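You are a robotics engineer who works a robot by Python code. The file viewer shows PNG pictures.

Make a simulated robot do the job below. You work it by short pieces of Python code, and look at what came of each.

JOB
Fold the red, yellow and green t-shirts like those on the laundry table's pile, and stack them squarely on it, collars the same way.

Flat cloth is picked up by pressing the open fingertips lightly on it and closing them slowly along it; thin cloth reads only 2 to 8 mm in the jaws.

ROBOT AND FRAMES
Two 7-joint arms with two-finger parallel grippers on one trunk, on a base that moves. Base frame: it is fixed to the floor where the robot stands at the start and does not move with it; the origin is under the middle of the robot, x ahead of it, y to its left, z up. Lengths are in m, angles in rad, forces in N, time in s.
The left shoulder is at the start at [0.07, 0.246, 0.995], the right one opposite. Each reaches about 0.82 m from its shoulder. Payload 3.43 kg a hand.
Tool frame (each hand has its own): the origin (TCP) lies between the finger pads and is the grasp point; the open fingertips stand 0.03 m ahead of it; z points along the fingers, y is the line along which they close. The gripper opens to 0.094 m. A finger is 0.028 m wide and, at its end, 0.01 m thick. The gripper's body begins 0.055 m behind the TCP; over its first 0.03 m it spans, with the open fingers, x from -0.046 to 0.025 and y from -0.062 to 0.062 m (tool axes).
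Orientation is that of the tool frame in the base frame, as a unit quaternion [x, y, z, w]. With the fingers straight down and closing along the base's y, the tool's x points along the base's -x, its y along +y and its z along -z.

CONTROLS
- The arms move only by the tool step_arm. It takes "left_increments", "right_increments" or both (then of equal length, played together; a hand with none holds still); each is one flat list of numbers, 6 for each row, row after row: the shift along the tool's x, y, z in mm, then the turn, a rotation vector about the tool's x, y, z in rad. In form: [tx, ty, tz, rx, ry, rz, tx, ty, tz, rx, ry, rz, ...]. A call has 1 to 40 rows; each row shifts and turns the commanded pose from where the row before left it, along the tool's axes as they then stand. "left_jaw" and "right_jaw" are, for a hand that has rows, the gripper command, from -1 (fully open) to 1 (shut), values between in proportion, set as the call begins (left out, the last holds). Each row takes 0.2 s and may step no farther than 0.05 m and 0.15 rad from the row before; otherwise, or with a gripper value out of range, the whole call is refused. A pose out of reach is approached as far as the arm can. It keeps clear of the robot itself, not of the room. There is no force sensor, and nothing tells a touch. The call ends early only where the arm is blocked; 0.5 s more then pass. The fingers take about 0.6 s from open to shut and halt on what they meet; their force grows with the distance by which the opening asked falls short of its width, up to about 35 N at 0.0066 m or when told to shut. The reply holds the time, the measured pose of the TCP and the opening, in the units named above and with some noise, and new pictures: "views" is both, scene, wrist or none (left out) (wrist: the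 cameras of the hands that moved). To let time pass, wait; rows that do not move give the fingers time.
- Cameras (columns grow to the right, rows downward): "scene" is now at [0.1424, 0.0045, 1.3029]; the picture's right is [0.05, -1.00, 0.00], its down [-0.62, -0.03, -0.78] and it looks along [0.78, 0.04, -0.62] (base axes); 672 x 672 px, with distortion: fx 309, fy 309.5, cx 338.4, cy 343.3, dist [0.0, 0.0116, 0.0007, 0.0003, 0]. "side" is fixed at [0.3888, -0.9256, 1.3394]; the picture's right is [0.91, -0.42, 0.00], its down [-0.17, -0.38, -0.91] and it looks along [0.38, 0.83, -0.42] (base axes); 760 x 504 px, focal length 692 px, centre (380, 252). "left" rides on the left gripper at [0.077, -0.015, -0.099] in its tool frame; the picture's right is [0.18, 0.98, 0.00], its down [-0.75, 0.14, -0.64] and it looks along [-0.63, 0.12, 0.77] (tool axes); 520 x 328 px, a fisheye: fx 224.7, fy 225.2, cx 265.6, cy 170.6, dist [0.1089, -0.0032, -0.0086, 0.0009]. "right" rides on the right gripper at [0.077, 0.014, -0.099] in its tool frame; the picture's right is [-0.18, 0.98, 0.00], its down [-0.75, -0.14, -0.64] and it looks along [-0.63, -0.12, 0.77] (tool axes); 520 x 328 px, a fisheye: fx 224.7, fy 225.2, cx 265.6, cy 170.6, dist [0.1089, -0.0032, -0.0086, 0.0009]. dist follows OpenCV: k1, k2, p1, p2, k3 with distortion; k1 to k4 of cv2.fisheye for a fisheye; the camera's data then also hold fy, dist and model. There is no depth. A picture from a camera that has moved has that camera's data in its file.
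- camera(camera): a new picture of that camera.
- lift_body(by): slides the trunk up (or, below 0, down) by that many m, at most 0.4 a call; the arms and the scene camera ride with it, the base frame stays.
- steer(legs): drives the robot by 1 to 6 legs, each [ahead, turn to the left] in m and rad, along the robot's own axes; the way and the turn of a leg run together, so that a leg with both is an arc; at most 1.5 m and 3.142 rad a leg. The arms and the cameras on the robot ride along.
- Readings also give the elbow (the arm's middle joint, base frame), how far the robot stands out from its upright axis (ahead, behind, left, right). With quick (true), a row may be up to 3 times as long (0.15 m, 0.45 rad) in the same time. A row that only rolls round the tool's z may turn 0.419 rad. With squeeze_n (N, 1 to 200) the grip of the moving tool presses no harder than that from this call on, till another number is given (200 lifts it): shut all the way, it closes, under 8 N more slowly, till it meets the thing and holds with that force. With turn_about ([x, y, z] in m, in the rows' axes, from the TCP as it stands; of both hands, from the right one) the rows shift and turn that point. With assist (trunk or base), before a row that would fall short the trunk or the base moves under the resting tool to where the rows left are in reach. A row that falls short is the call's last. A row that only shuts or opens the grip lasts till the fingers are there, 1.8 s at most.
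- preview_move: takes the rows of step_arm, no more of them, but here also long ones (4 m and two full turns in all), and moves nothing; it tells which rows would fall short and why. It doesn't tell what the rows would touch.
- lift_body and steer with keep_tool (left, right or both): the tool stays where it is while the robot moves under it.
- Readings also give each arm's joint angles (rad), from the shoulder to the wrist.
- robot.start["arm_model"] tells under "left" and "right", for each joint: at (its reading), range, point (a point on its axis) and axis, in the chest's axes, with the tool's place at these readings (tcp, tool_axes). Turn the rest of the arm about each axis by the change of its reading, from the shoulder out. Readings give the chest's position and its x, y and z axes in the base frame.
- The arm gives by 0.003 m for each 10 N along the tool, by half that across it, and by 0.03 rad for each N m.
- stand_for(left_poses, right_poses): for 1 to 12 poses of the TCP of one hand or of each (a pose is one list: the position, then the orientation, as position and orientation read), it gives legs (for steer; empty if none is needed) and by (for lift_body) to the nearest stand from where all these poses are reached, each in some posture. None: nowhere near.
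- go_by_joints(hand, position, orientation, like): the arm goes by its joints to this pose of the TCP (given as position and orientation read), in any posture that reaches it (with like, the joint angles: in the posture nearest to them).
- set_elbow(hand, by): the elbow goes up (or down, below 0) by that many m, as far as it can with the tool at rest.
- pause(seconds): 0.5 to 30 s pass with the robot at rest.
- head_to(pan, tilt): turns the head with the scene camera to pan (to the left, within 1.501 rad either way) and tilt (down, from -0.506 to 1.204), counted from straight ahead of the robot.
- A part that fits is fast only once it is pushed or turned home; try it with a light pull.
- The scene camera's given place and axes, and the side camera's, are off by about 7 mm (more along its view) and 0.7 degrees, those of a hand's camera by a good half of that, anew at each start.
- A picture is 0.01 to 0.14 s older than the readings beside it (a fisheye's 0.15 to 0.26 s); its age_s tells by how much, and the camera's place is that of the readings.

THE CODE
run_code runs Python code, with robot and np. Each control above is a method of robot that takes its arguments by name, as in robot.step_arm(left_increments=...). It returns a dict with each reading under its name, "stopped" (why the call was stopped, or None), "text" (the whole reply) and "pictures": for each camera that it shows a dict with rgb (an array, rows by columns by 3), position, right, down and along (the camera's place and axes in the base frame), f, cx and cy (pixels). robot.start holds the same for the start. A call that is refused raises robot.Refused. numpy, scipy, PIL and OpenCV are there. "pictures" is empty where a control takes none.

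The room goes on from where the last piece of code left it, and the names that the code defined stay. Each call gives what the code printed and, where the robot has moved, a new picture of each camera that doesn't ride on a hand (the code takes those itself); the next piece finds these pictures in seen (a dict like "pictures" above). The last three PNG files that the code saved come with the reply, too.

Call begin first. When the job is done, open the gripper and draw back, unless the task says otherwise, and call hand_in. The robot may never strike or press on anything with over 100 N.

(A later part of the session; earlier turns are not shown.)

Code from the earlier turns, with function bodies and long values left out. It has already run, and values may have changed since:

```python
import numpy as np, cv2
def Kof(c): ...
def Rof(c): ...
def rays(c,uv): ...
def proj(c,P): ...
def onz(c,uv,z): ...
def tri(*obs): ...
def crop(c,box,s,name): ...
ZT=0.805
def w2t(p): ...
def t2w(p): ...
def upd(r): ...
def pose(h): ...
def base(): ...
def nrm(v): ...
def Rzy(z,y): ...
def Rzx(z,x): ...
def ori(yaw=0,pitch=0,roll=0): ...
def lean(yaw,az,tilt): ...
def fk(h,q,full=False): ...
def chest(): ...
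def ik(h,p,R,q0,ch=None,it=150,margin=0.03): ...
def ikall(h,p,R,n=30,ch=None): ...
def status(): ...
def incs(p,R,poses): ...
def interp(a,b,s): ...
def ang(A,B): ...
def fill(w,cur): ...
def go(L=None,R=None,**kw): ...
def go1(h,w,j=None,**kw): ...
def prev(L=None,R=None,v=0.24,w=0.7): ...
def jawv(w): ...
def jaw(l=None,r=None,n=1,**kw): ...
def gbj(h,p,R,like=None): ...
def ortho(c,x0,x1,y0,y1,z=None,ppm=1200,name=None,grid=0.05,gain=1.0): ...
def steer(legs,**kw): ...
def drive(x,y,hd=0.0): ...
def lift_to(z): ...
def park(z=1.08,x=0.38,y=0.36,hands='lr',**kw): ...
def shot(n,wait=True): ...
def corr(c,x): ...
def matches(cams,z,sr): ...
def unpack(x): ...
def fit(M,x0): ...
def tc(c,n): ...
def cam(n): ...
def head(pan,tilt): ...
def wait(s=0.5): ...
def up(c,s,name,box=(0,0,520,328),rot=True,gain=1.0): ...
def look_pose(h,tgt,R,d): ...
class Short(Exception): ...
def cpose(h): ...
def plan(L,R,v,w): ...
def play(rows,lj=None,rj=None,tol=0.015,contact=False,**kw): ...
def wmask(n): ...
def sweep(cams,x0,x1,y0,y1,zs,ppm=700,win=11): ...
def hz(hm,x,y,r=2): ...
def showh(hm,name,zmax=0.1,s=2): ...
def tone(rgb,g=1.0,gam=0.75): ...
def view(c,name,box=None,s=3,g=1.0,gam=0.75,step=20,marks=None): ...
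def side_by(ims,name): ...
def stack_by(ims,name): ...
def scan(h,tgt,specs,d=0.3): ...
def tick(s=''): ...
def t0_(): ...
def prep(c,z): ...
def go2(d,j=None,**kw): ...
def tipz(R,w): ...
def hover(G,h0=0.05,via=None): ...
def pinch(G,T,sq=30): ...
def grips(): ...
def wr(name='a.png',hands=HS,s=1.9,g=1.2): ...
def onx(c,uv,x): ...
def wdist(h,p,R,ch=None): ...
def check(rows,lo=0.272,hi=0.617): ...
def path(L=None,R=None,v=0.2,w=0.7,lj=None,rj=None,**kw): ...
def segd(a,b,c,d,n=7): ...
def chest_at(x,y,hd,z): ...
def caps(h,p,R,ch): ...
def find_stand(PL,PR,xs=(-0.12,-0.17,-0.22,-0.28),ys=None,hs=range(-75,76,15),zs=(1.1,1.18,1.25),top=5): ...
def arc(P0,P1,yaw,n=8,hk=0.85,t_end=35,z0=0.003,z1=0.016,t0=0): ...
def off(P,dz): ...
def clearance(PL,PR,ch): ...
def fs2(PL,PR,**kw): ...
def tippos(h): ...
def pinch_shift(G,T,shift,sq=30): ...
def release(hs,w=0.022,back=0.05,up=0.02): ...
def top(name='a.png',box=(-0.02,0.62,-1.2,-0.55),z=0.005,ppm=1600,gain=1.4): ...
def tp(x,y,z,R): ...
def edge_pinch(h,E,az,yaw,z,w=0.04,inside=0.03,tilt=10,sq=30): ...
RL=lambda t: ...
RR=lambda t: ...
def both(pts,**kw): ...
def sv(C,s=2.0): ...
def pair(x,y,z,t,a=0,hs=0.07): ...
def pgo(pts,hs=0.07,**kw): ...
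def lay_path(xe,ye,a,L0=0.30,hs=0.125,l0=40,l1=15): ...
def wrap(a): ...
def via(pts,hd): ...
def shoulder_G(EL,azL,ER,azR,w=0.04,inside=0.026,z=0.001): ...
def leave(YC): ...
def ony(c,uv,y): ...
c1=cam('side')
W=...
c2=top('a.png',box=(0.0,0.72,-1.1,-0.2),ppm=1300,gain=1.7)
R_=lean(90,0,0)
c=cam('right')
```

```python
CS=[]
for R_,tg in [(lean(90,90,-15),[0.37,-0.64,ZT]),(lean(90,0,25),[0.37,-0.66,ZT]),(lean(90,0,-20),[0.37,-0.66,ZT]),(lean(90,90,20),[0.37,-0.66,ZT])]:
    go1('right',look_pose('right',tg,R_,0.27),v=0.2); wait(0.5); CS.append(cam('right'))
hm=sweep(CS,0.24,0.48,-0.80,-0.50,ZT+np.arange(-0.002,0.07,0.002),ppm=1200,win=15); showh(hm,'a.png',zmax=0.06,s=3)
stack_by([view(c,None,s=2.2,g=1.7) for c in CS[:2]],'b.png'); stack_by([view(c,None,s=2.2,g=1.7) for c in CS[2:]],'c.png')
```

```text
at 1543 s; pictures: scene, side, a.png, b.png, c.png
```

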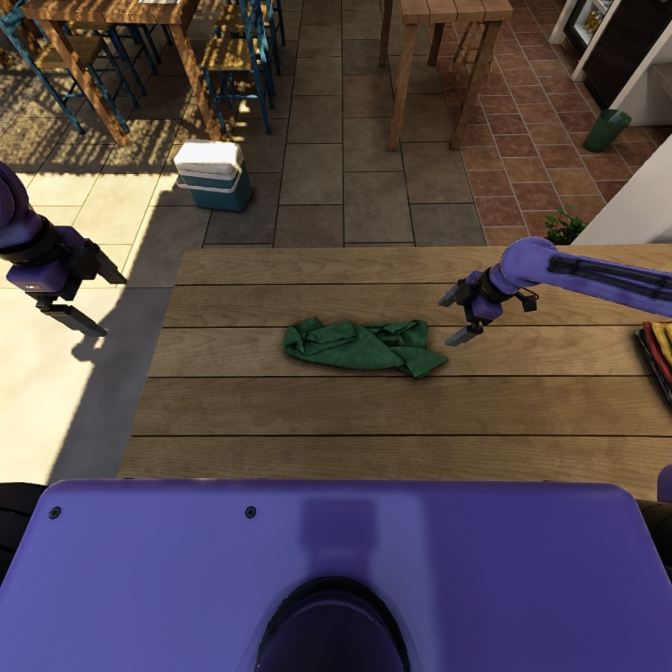

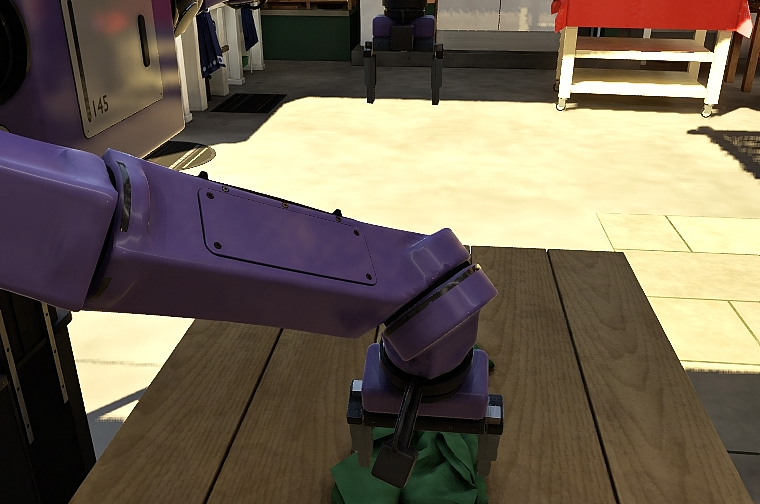

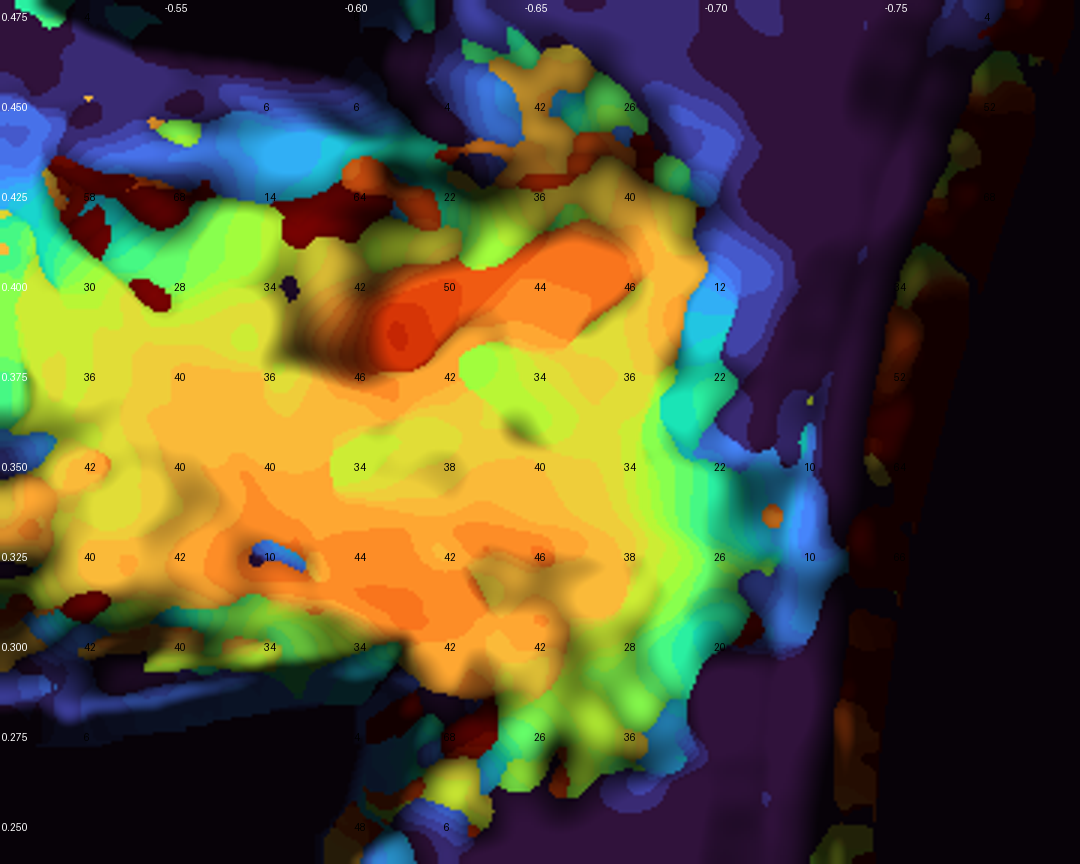

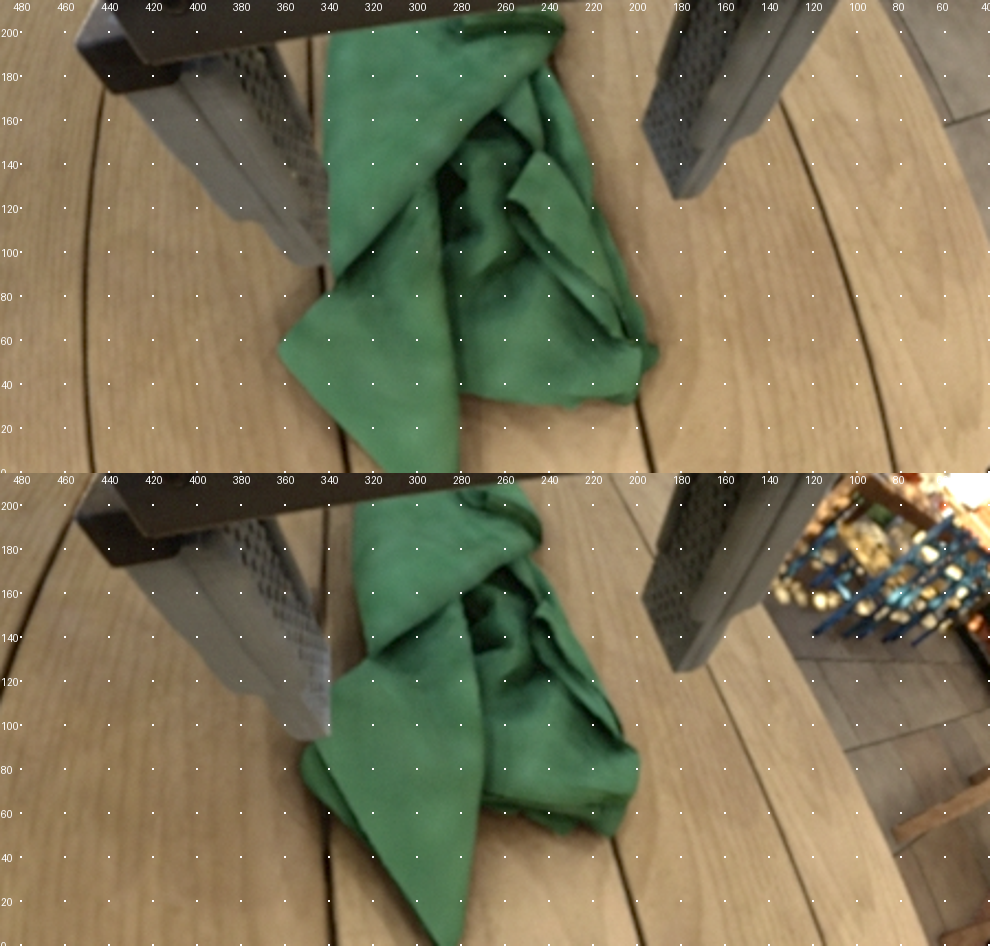

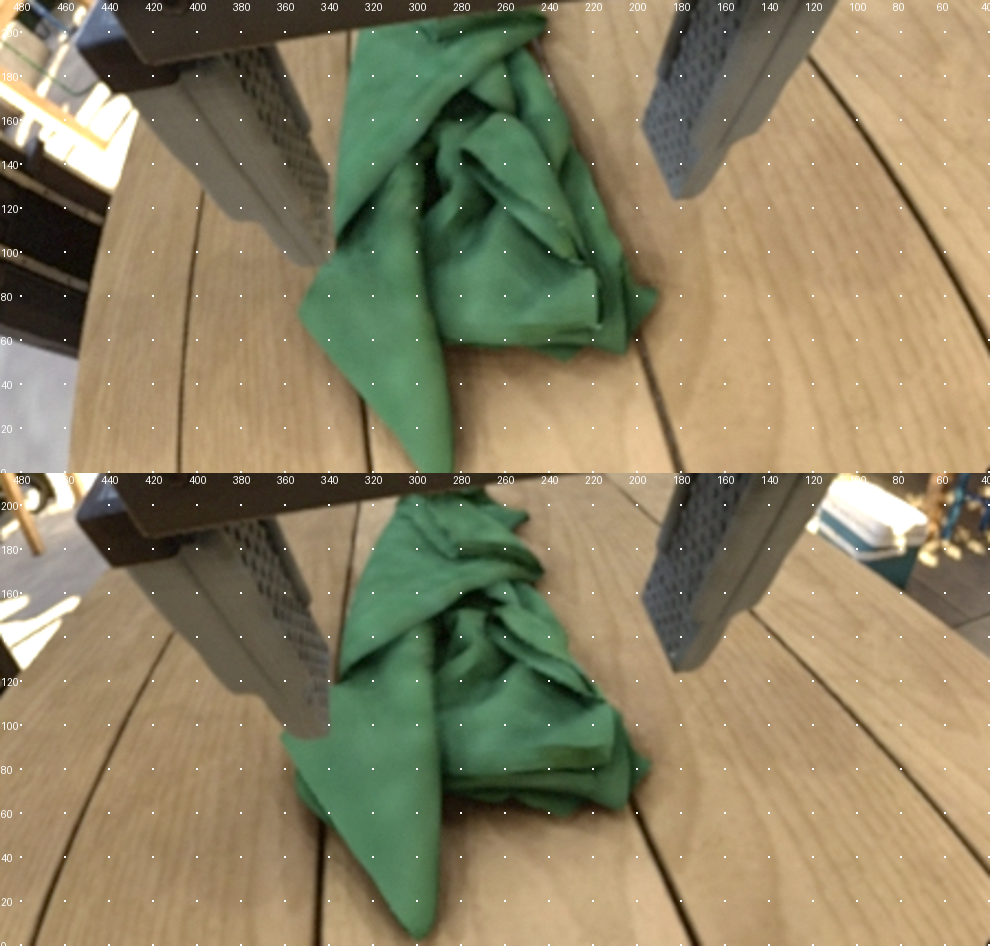

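```python
go2({'left':([0.30,-0.15,1.12],lean(-90,0,0)),'right':([0.30,-0.78,1.12],lean(90,0,0))},v=0.24)
via([(-0.16,-0.70)],0)
RL=lean(-90+27,-63,18); RR=lean(90,90,18)
G={'left':(0.399,-0.632,RL,0.05,0.036),'right':(0.325,-0.72,RR,0.06,0.001)}
print(RL.round(2),RR.round(2))
for h in G:
    g=G[h]; p=np.array([g[0],g[1],ZT+g[4]])-0.03*g[2][:,2]; print(h,p,wdist(h,p,g[2]))
PL=[tp(0.399,-0.632,0.036,RL)];PR=[tp(0.325,-0.72,0.003,RR)]
print(clearance(PL,PR,chest()))
c2=top('a.png',box=(0.1,0.6,-0.9,-0.3),z=0.03,ppm=1800,gain=1.7)
```

```text
legs [[0.0, -1.792], [0.233, 0.0], [0.0, 1.797]]
STOPPED: stopped in leg 1: the robot was blocked (the scanner: something stands in the base's way); the commanded pose is now the measured one
base [-0.1083 -0.4705 -1.42  ]
[[-0.43  0.89  0.14]
 [ 0.85  0.45 -0.28]
 [-0.31 -0.   -0.95]] [[-0.   -1.    0.  ]
 [-0.95  0.    0.31]
 [-0.31  0.   -0.95]]
left [ 0.3948 -0.6237  0.864 ] 0.31880889259872786
right [ 0.325  -0.7293  0.829 ] 0.744149346516435
(np.float64(-0.016029243387095035), np.float64(-0.1314788548810094))
at 1552 s; pictures: scene, side, a.png
```

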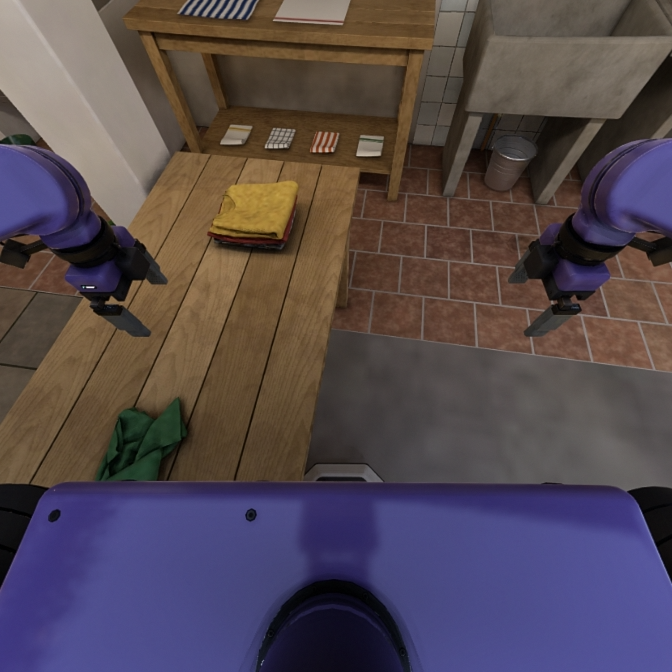

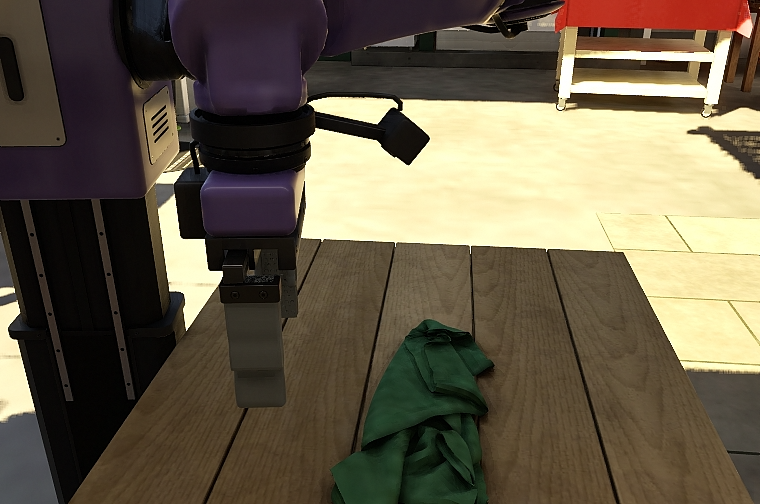

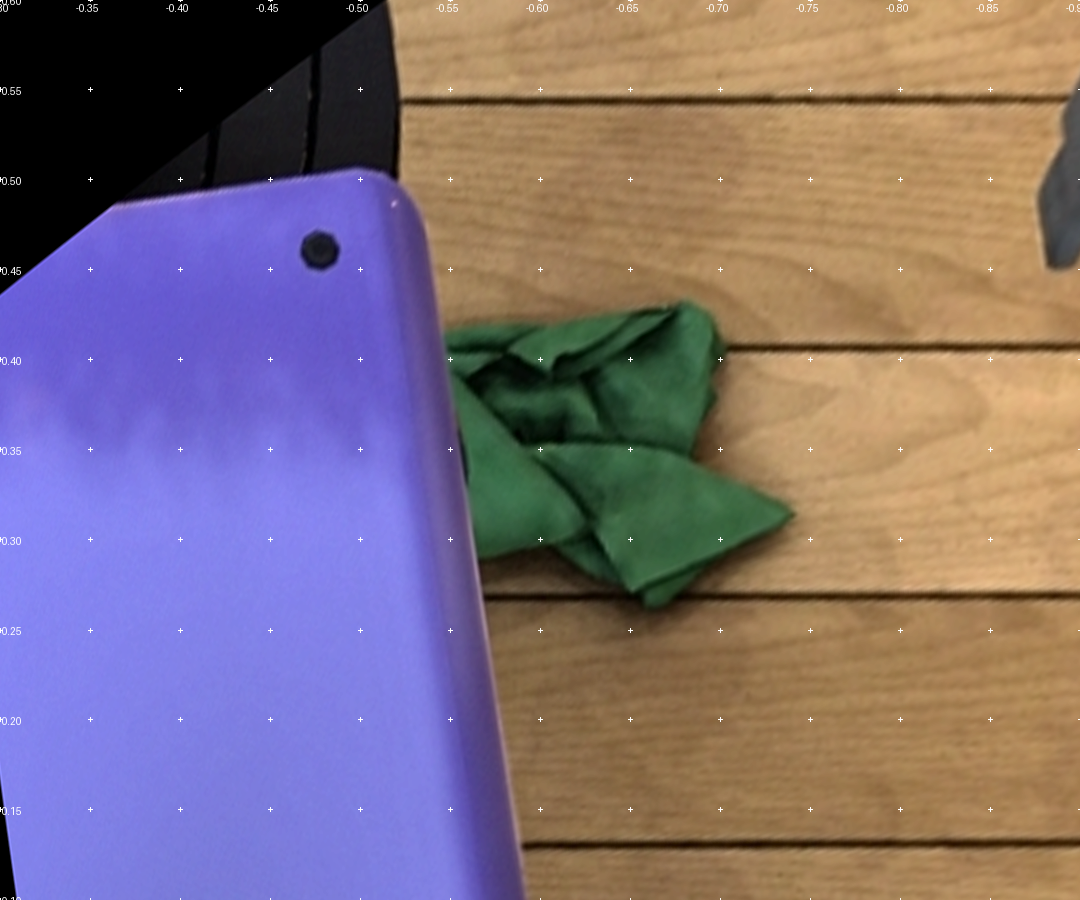

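```python
b=base(); steer([[0,-b[2]],[-0.17,0]]); print(base())
via([(-0.27,-0.70)],0); b=base(); steer([[-0.16-b[0],0]]); print(base())
for h in G:
    g=G[h]; p=np.array([g[0],g[1],ZT+g[4]])-0.03*g[2][:,2]; print(h,p,wdist(h,p,g[2]))
print(clearance(PL,PR,chest()))
c2=top('a.png',box=(0.1,0.6,-0.9,-0.3),z=0.03,ppm=1800,gain=1.7)
```

```text
[-0.2802 -0.47   -0.016 ]
legs [[0.0, -1.51], [0.23, 0.0], [0.0, 1.526]]
base [-0.2623 -0.6996  0.014 ]
[-0.1644 -0.7006  0.017 ]
left [ 0.3948 -0.6237  0.864 ] 0.5273572555083831
right [ 0.325  -0.7293  0.829 ] 0.5095323694780933
(np.float64(0.047400929491087006), np.float64(0.0846427444916169))
at 1569 s; pictures: scene, side, a.png
```

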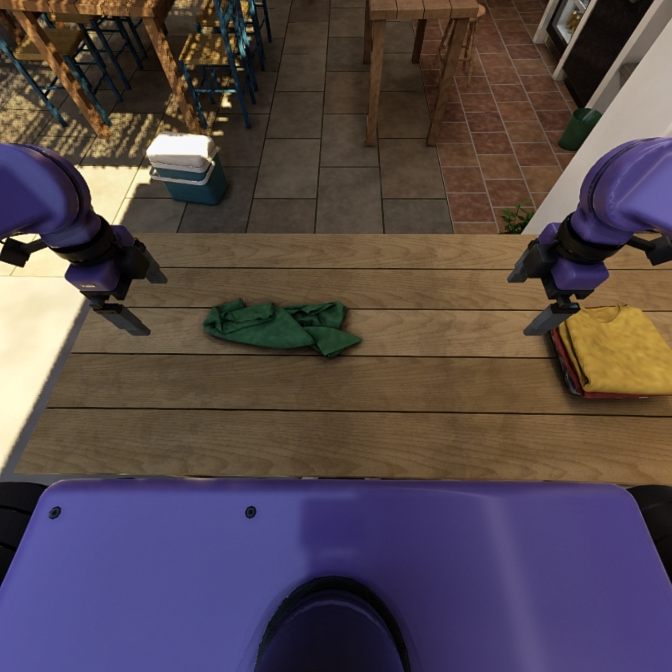

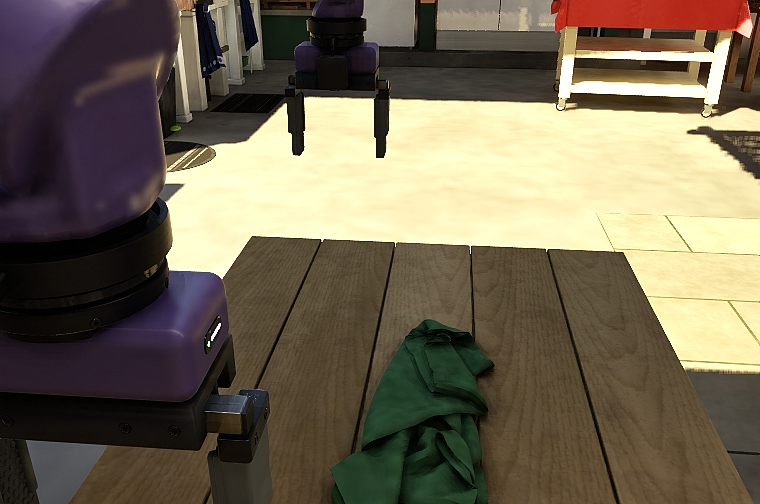

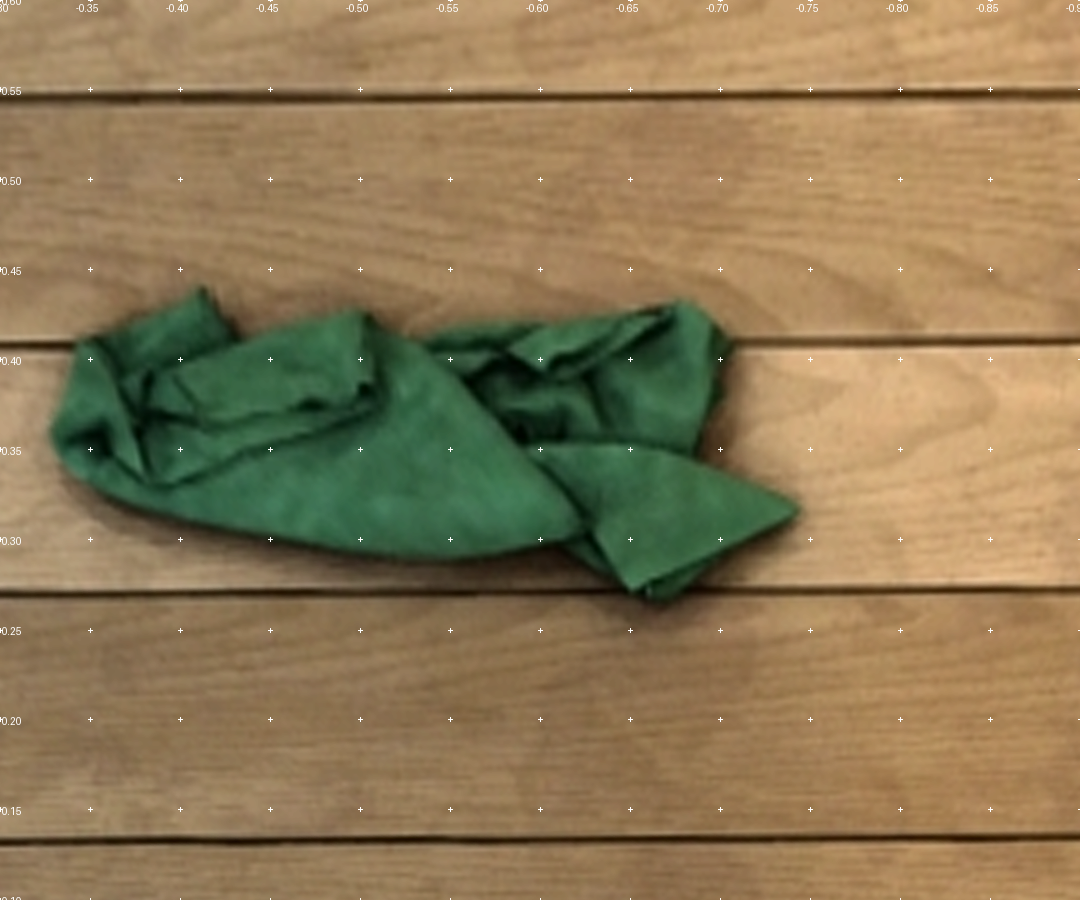

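```python
G={'left':(0.399,-0.630,RL,0.05,0.036),'right':(0.325,-0.722,RR,0.06,0.001)}
T=hover(G,0.045,via=1.02)
C=wr('a.png',s=2.4,g=1.6)
```

```text
at 1574 s; pictures: scene, side, a.png
```

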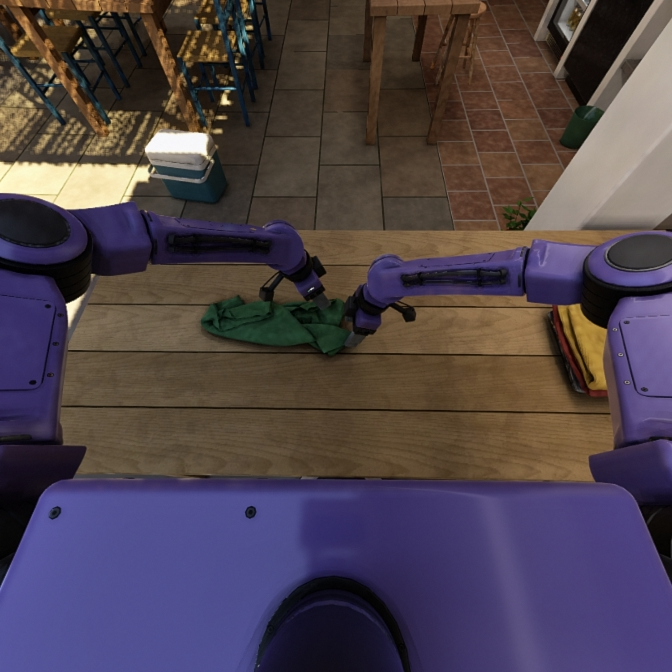

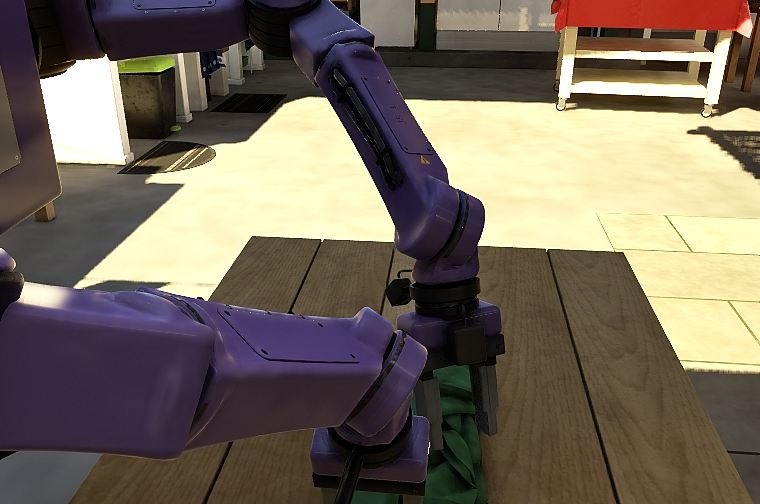

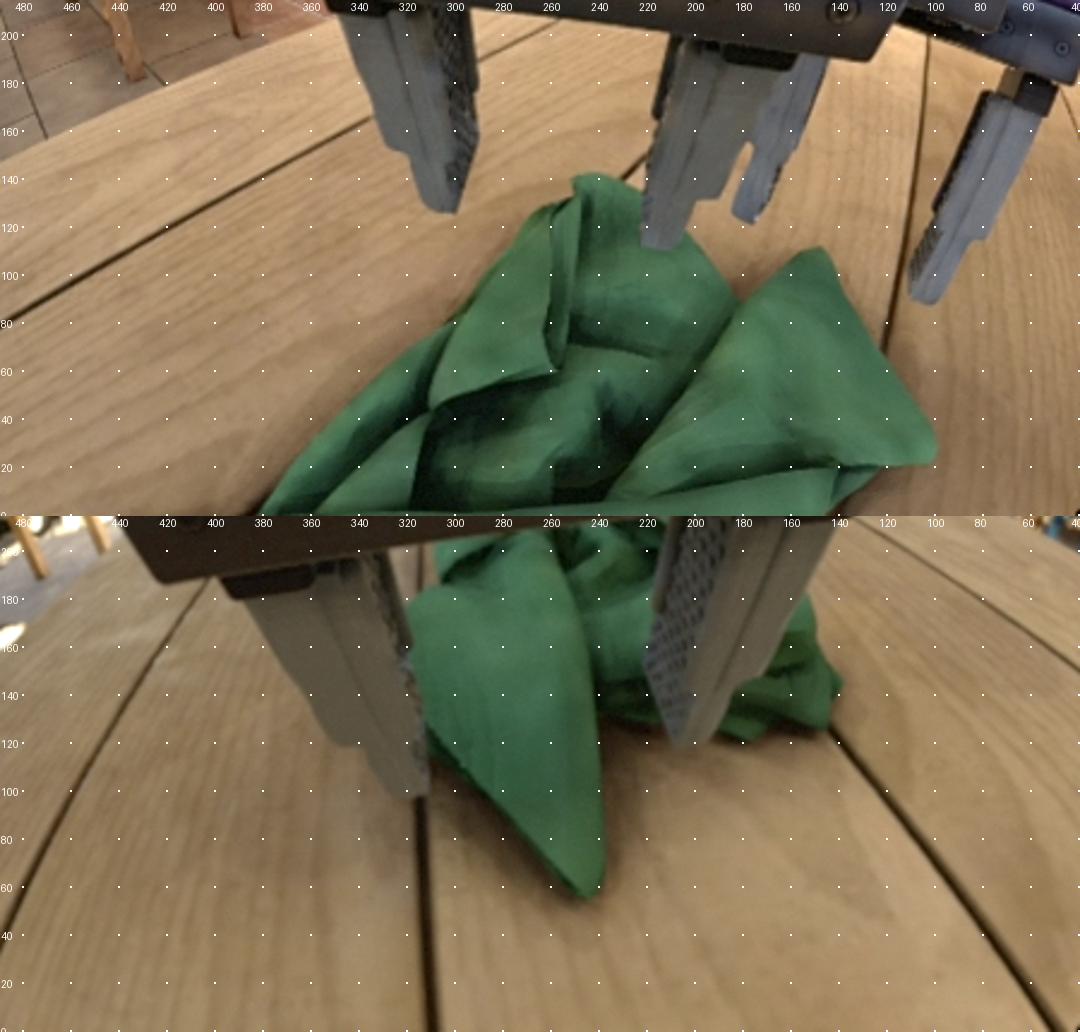

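```python
T['right']=T['right']+[0.002,0.003,0]
go2({h:(T[h],G[h][2]) for h in G},v=0.1,contact=True)
C=wr('a.png',s=2.4,g=1.6); print({h:(pose(h)[0]-T[h]).round(4) for h in G})
```

```text
{'left': array([-0.0001, -0.0015, -0.001 ]), 'right': array([-0.0007,  0.0004,  0.0013])}
at 1575 s; pictures: scene, side, a.png
```

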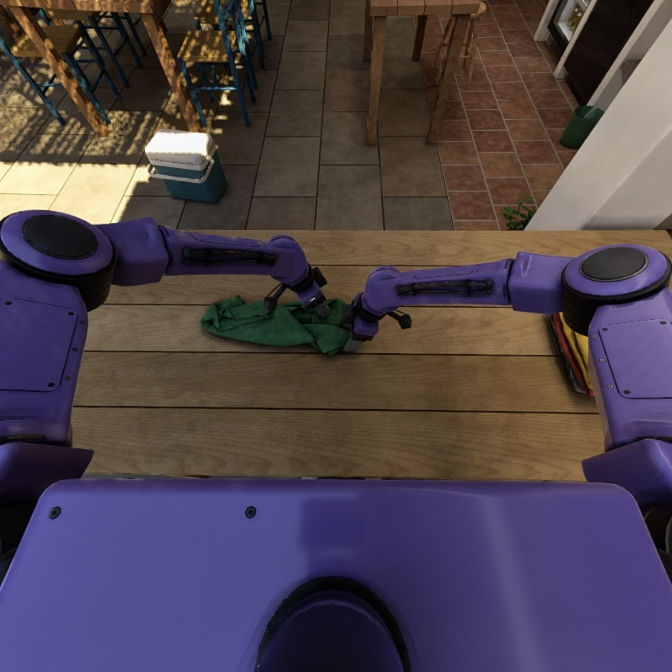

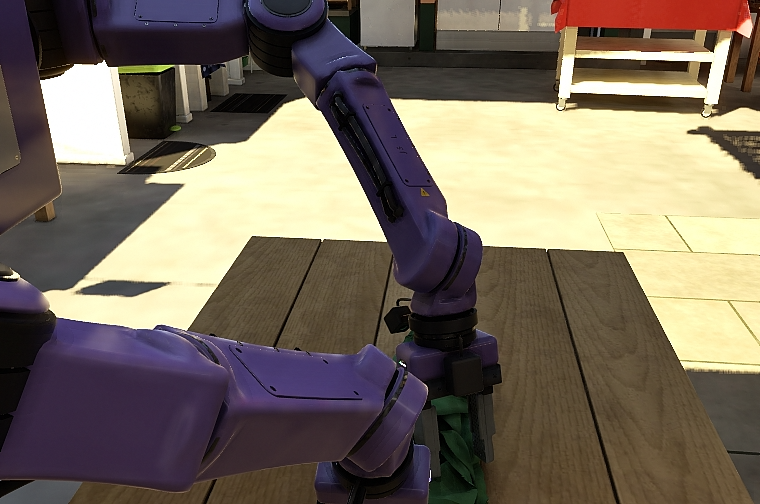

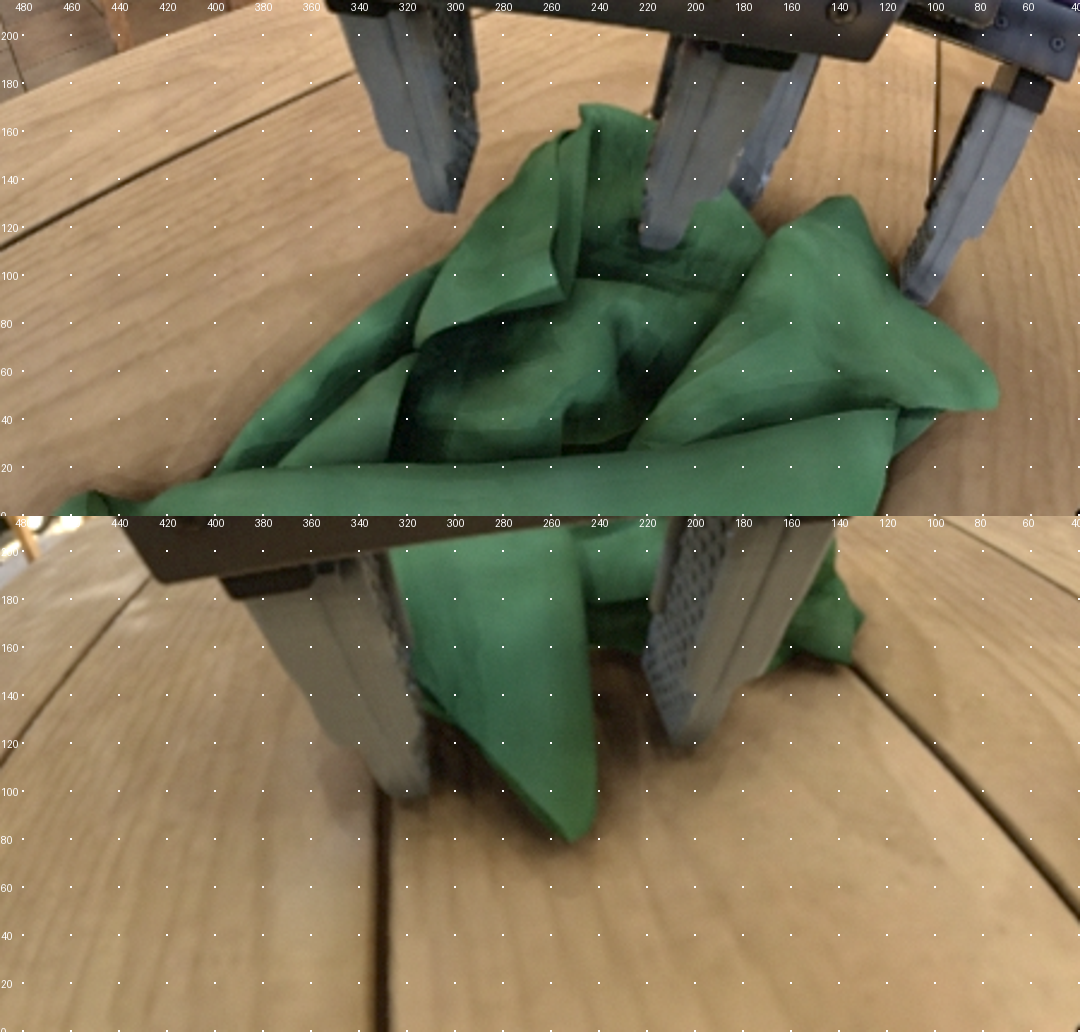

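```python
go1('left',(T['left']+[0.001,0,-0.002],RL),v=0.05,contact=True)
jaw(l=1,r=1,squeeze_n=30); grips()
go2({'left':(T['left']+[0.01,0.01,0.06],RL),'right':(T['right']+[-0.01,-0.01,0.07],RR)},v=0.12); grips()
C=wr('a.png',s=2.4,g=1.6)
```

```text
grip {'left': 0.0031, 'right': 0.0056}
grip {'left': 0.0031, 'right': 0.0055}
at 1579 s; pictures: scene, side, a.png
```

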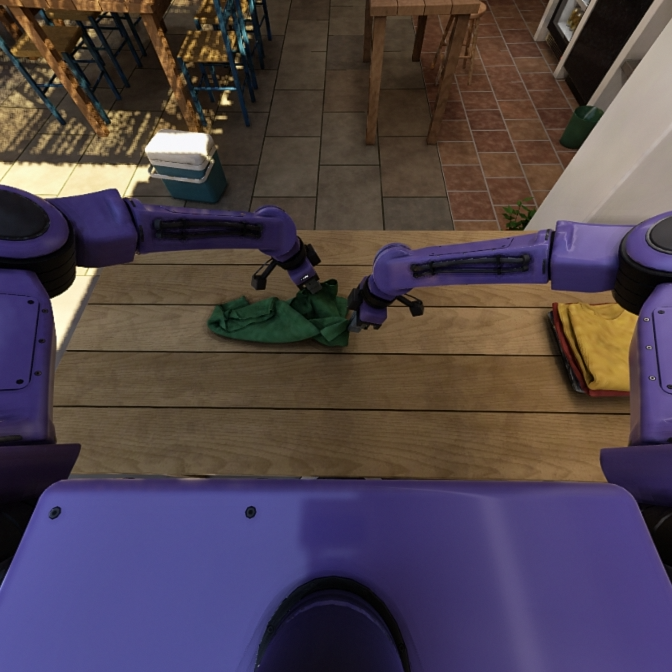

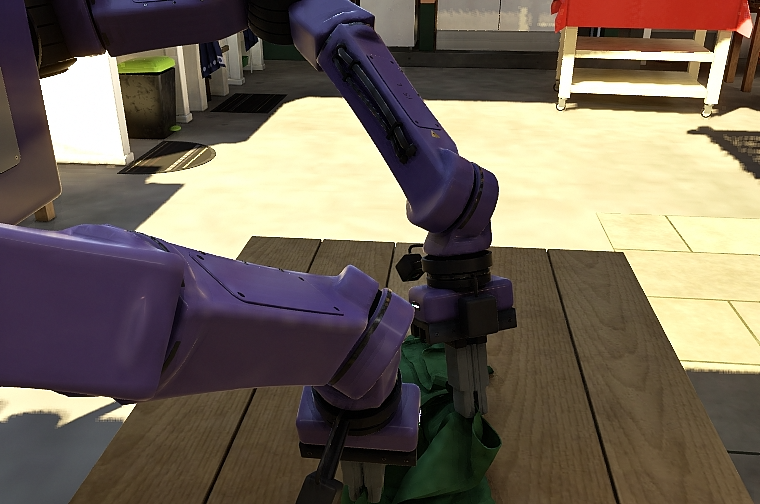

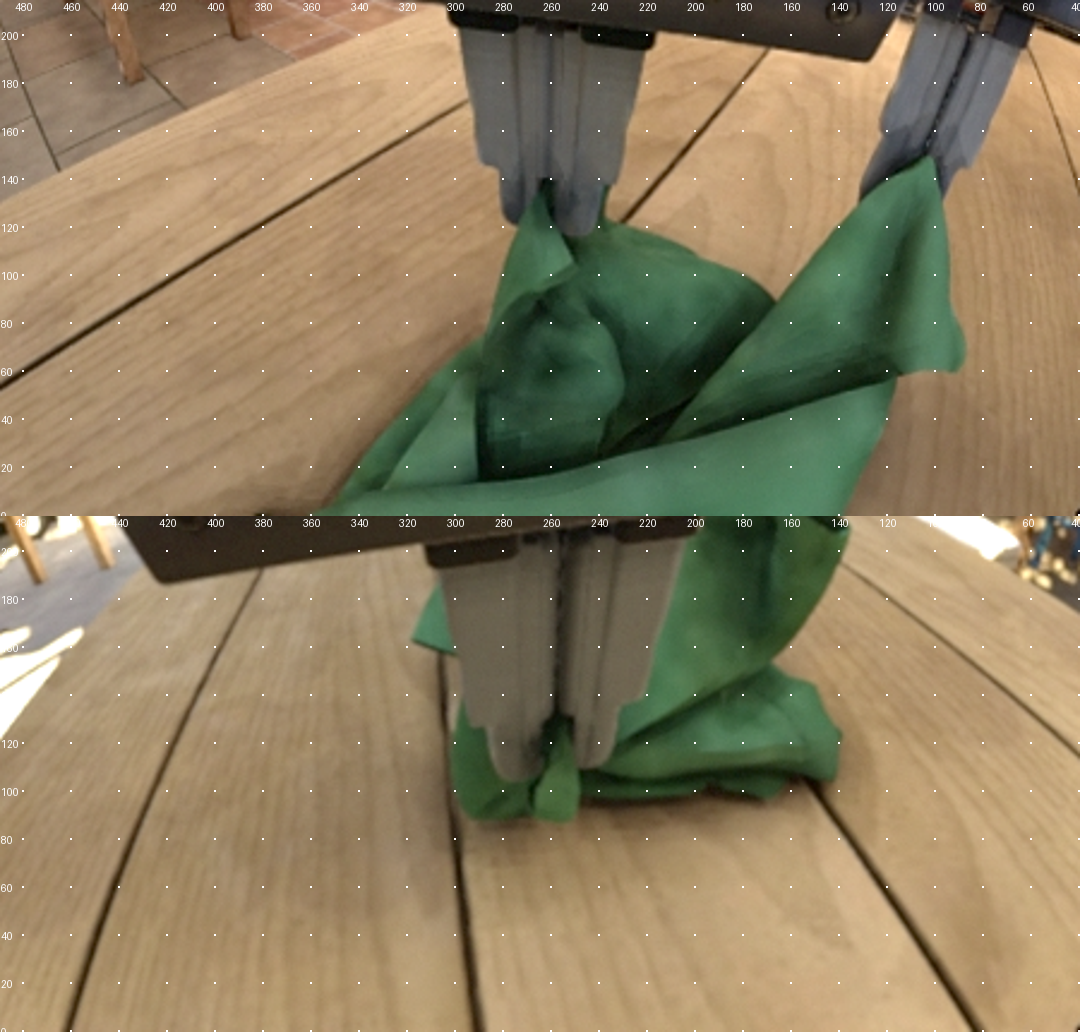

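```python
t0_()
L_=[tp(0.44,-0.60,0.2,lean(-80,-60,18)),tp(0.45,-0.56,0.35,lean(-90,-20,25)),tp(0.45,-0.53,0.50,lean(-90,0,42)),tp(0.45,-0.51,0.58,lean(-90,0,50))]
R_=[tp(0.31,-0.77,0.2,lean(90,70,18)),tp(0.37,-0.83,0.35,lean(90,20,25)),tp(0.43,-0.87,0.50,lean(90,0,42)),tp(0.45,-0.89,0.58,lean(90,0,50))]
print([round(wdist('left',*p),3) for p in L_],[round(wdist('right',*p),3) for p in R_])
path(L=L_,R=R_,v=0.18); wait(1.0); grips(); tick()
c1=cam('side'); c2=head(0,0.7)
side_by([view(c1,None,s=1.3,g=1.5),view(c2,None,s=1.3,g=1.7)],'a.png')
```

```text
[np.float64(0.514), np.float64(0.479), np.float64(0.463), np.float64(0.473)] [np.float64(0.395), np.float64(0.396), np.float64(0.438), np.float64(0.466)]
grip {'left': 0.0031, 'right': 0.0055}
[ wall 111 sim 6.4 | 06:19]
at 1587 s; pictures: scene, side, a.png
```

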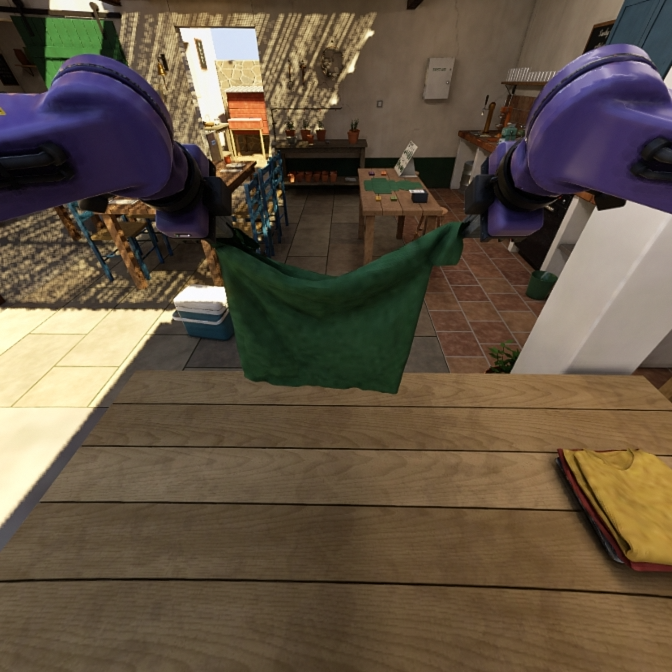

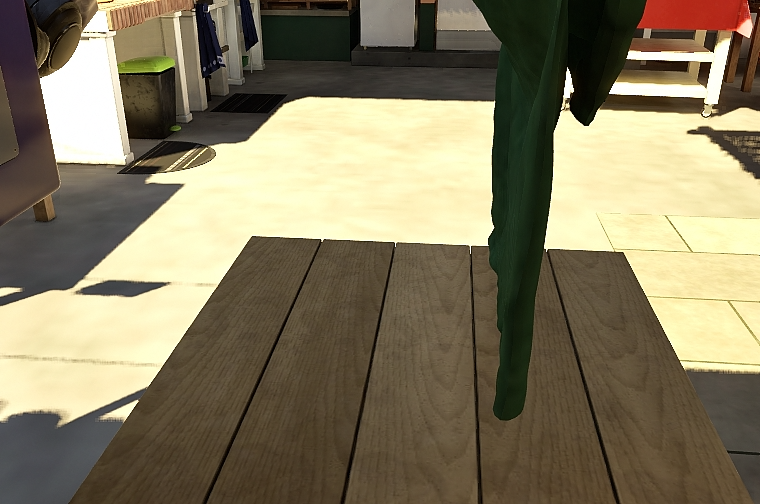

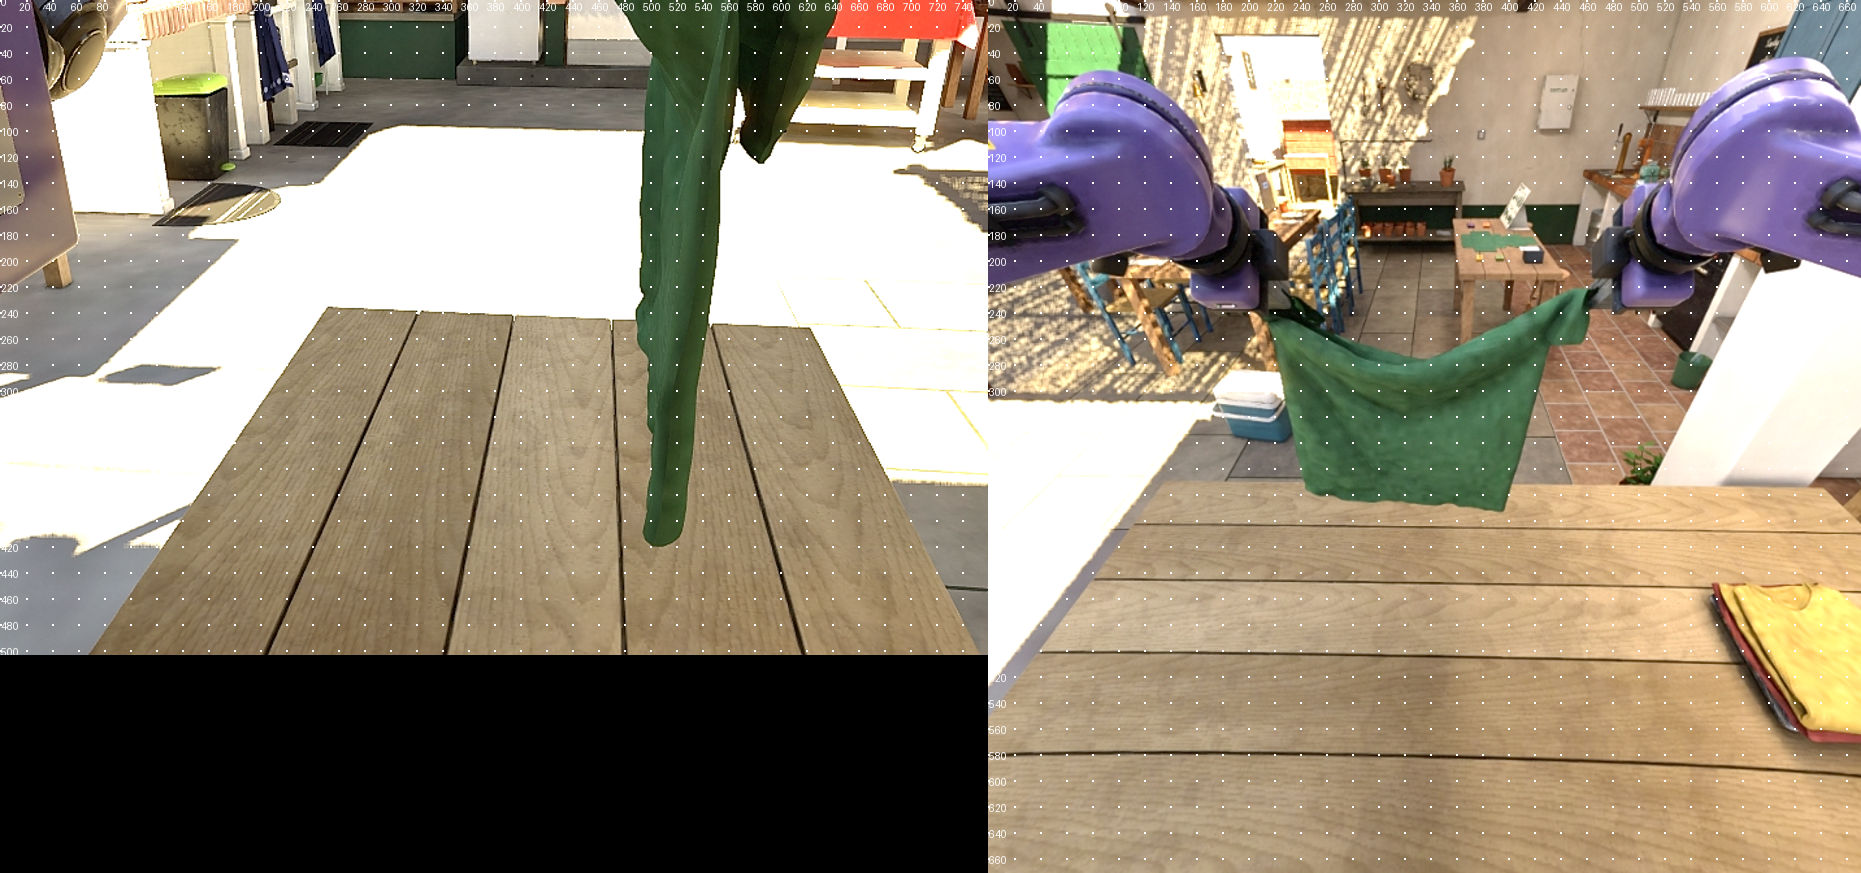

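```python
t0_()
path(L=[tp(0.45,-0.475,0.55,lean(-90,0,50))],R=[tp(0.45,-0.925,0.58,lean(90,0,50))],v=0.1); wait(0.7); grips(); tick()
c1=cam('side'); c2=cam('scene')
side_by([view(c1,None,s=1.0,g=1.5),view(c2,None,box=(150,170,530,430),s=3,g=2.0)],'a.png'); C=wr('b.png',s=2.2,g=1.7)
```

```text
grip {'left': 0.0031, 'right': 0.0055}
[ wall 30 sim 1.9 | 06:20]
at 1589 s; pictures: scene, side, a.png, b.png
```

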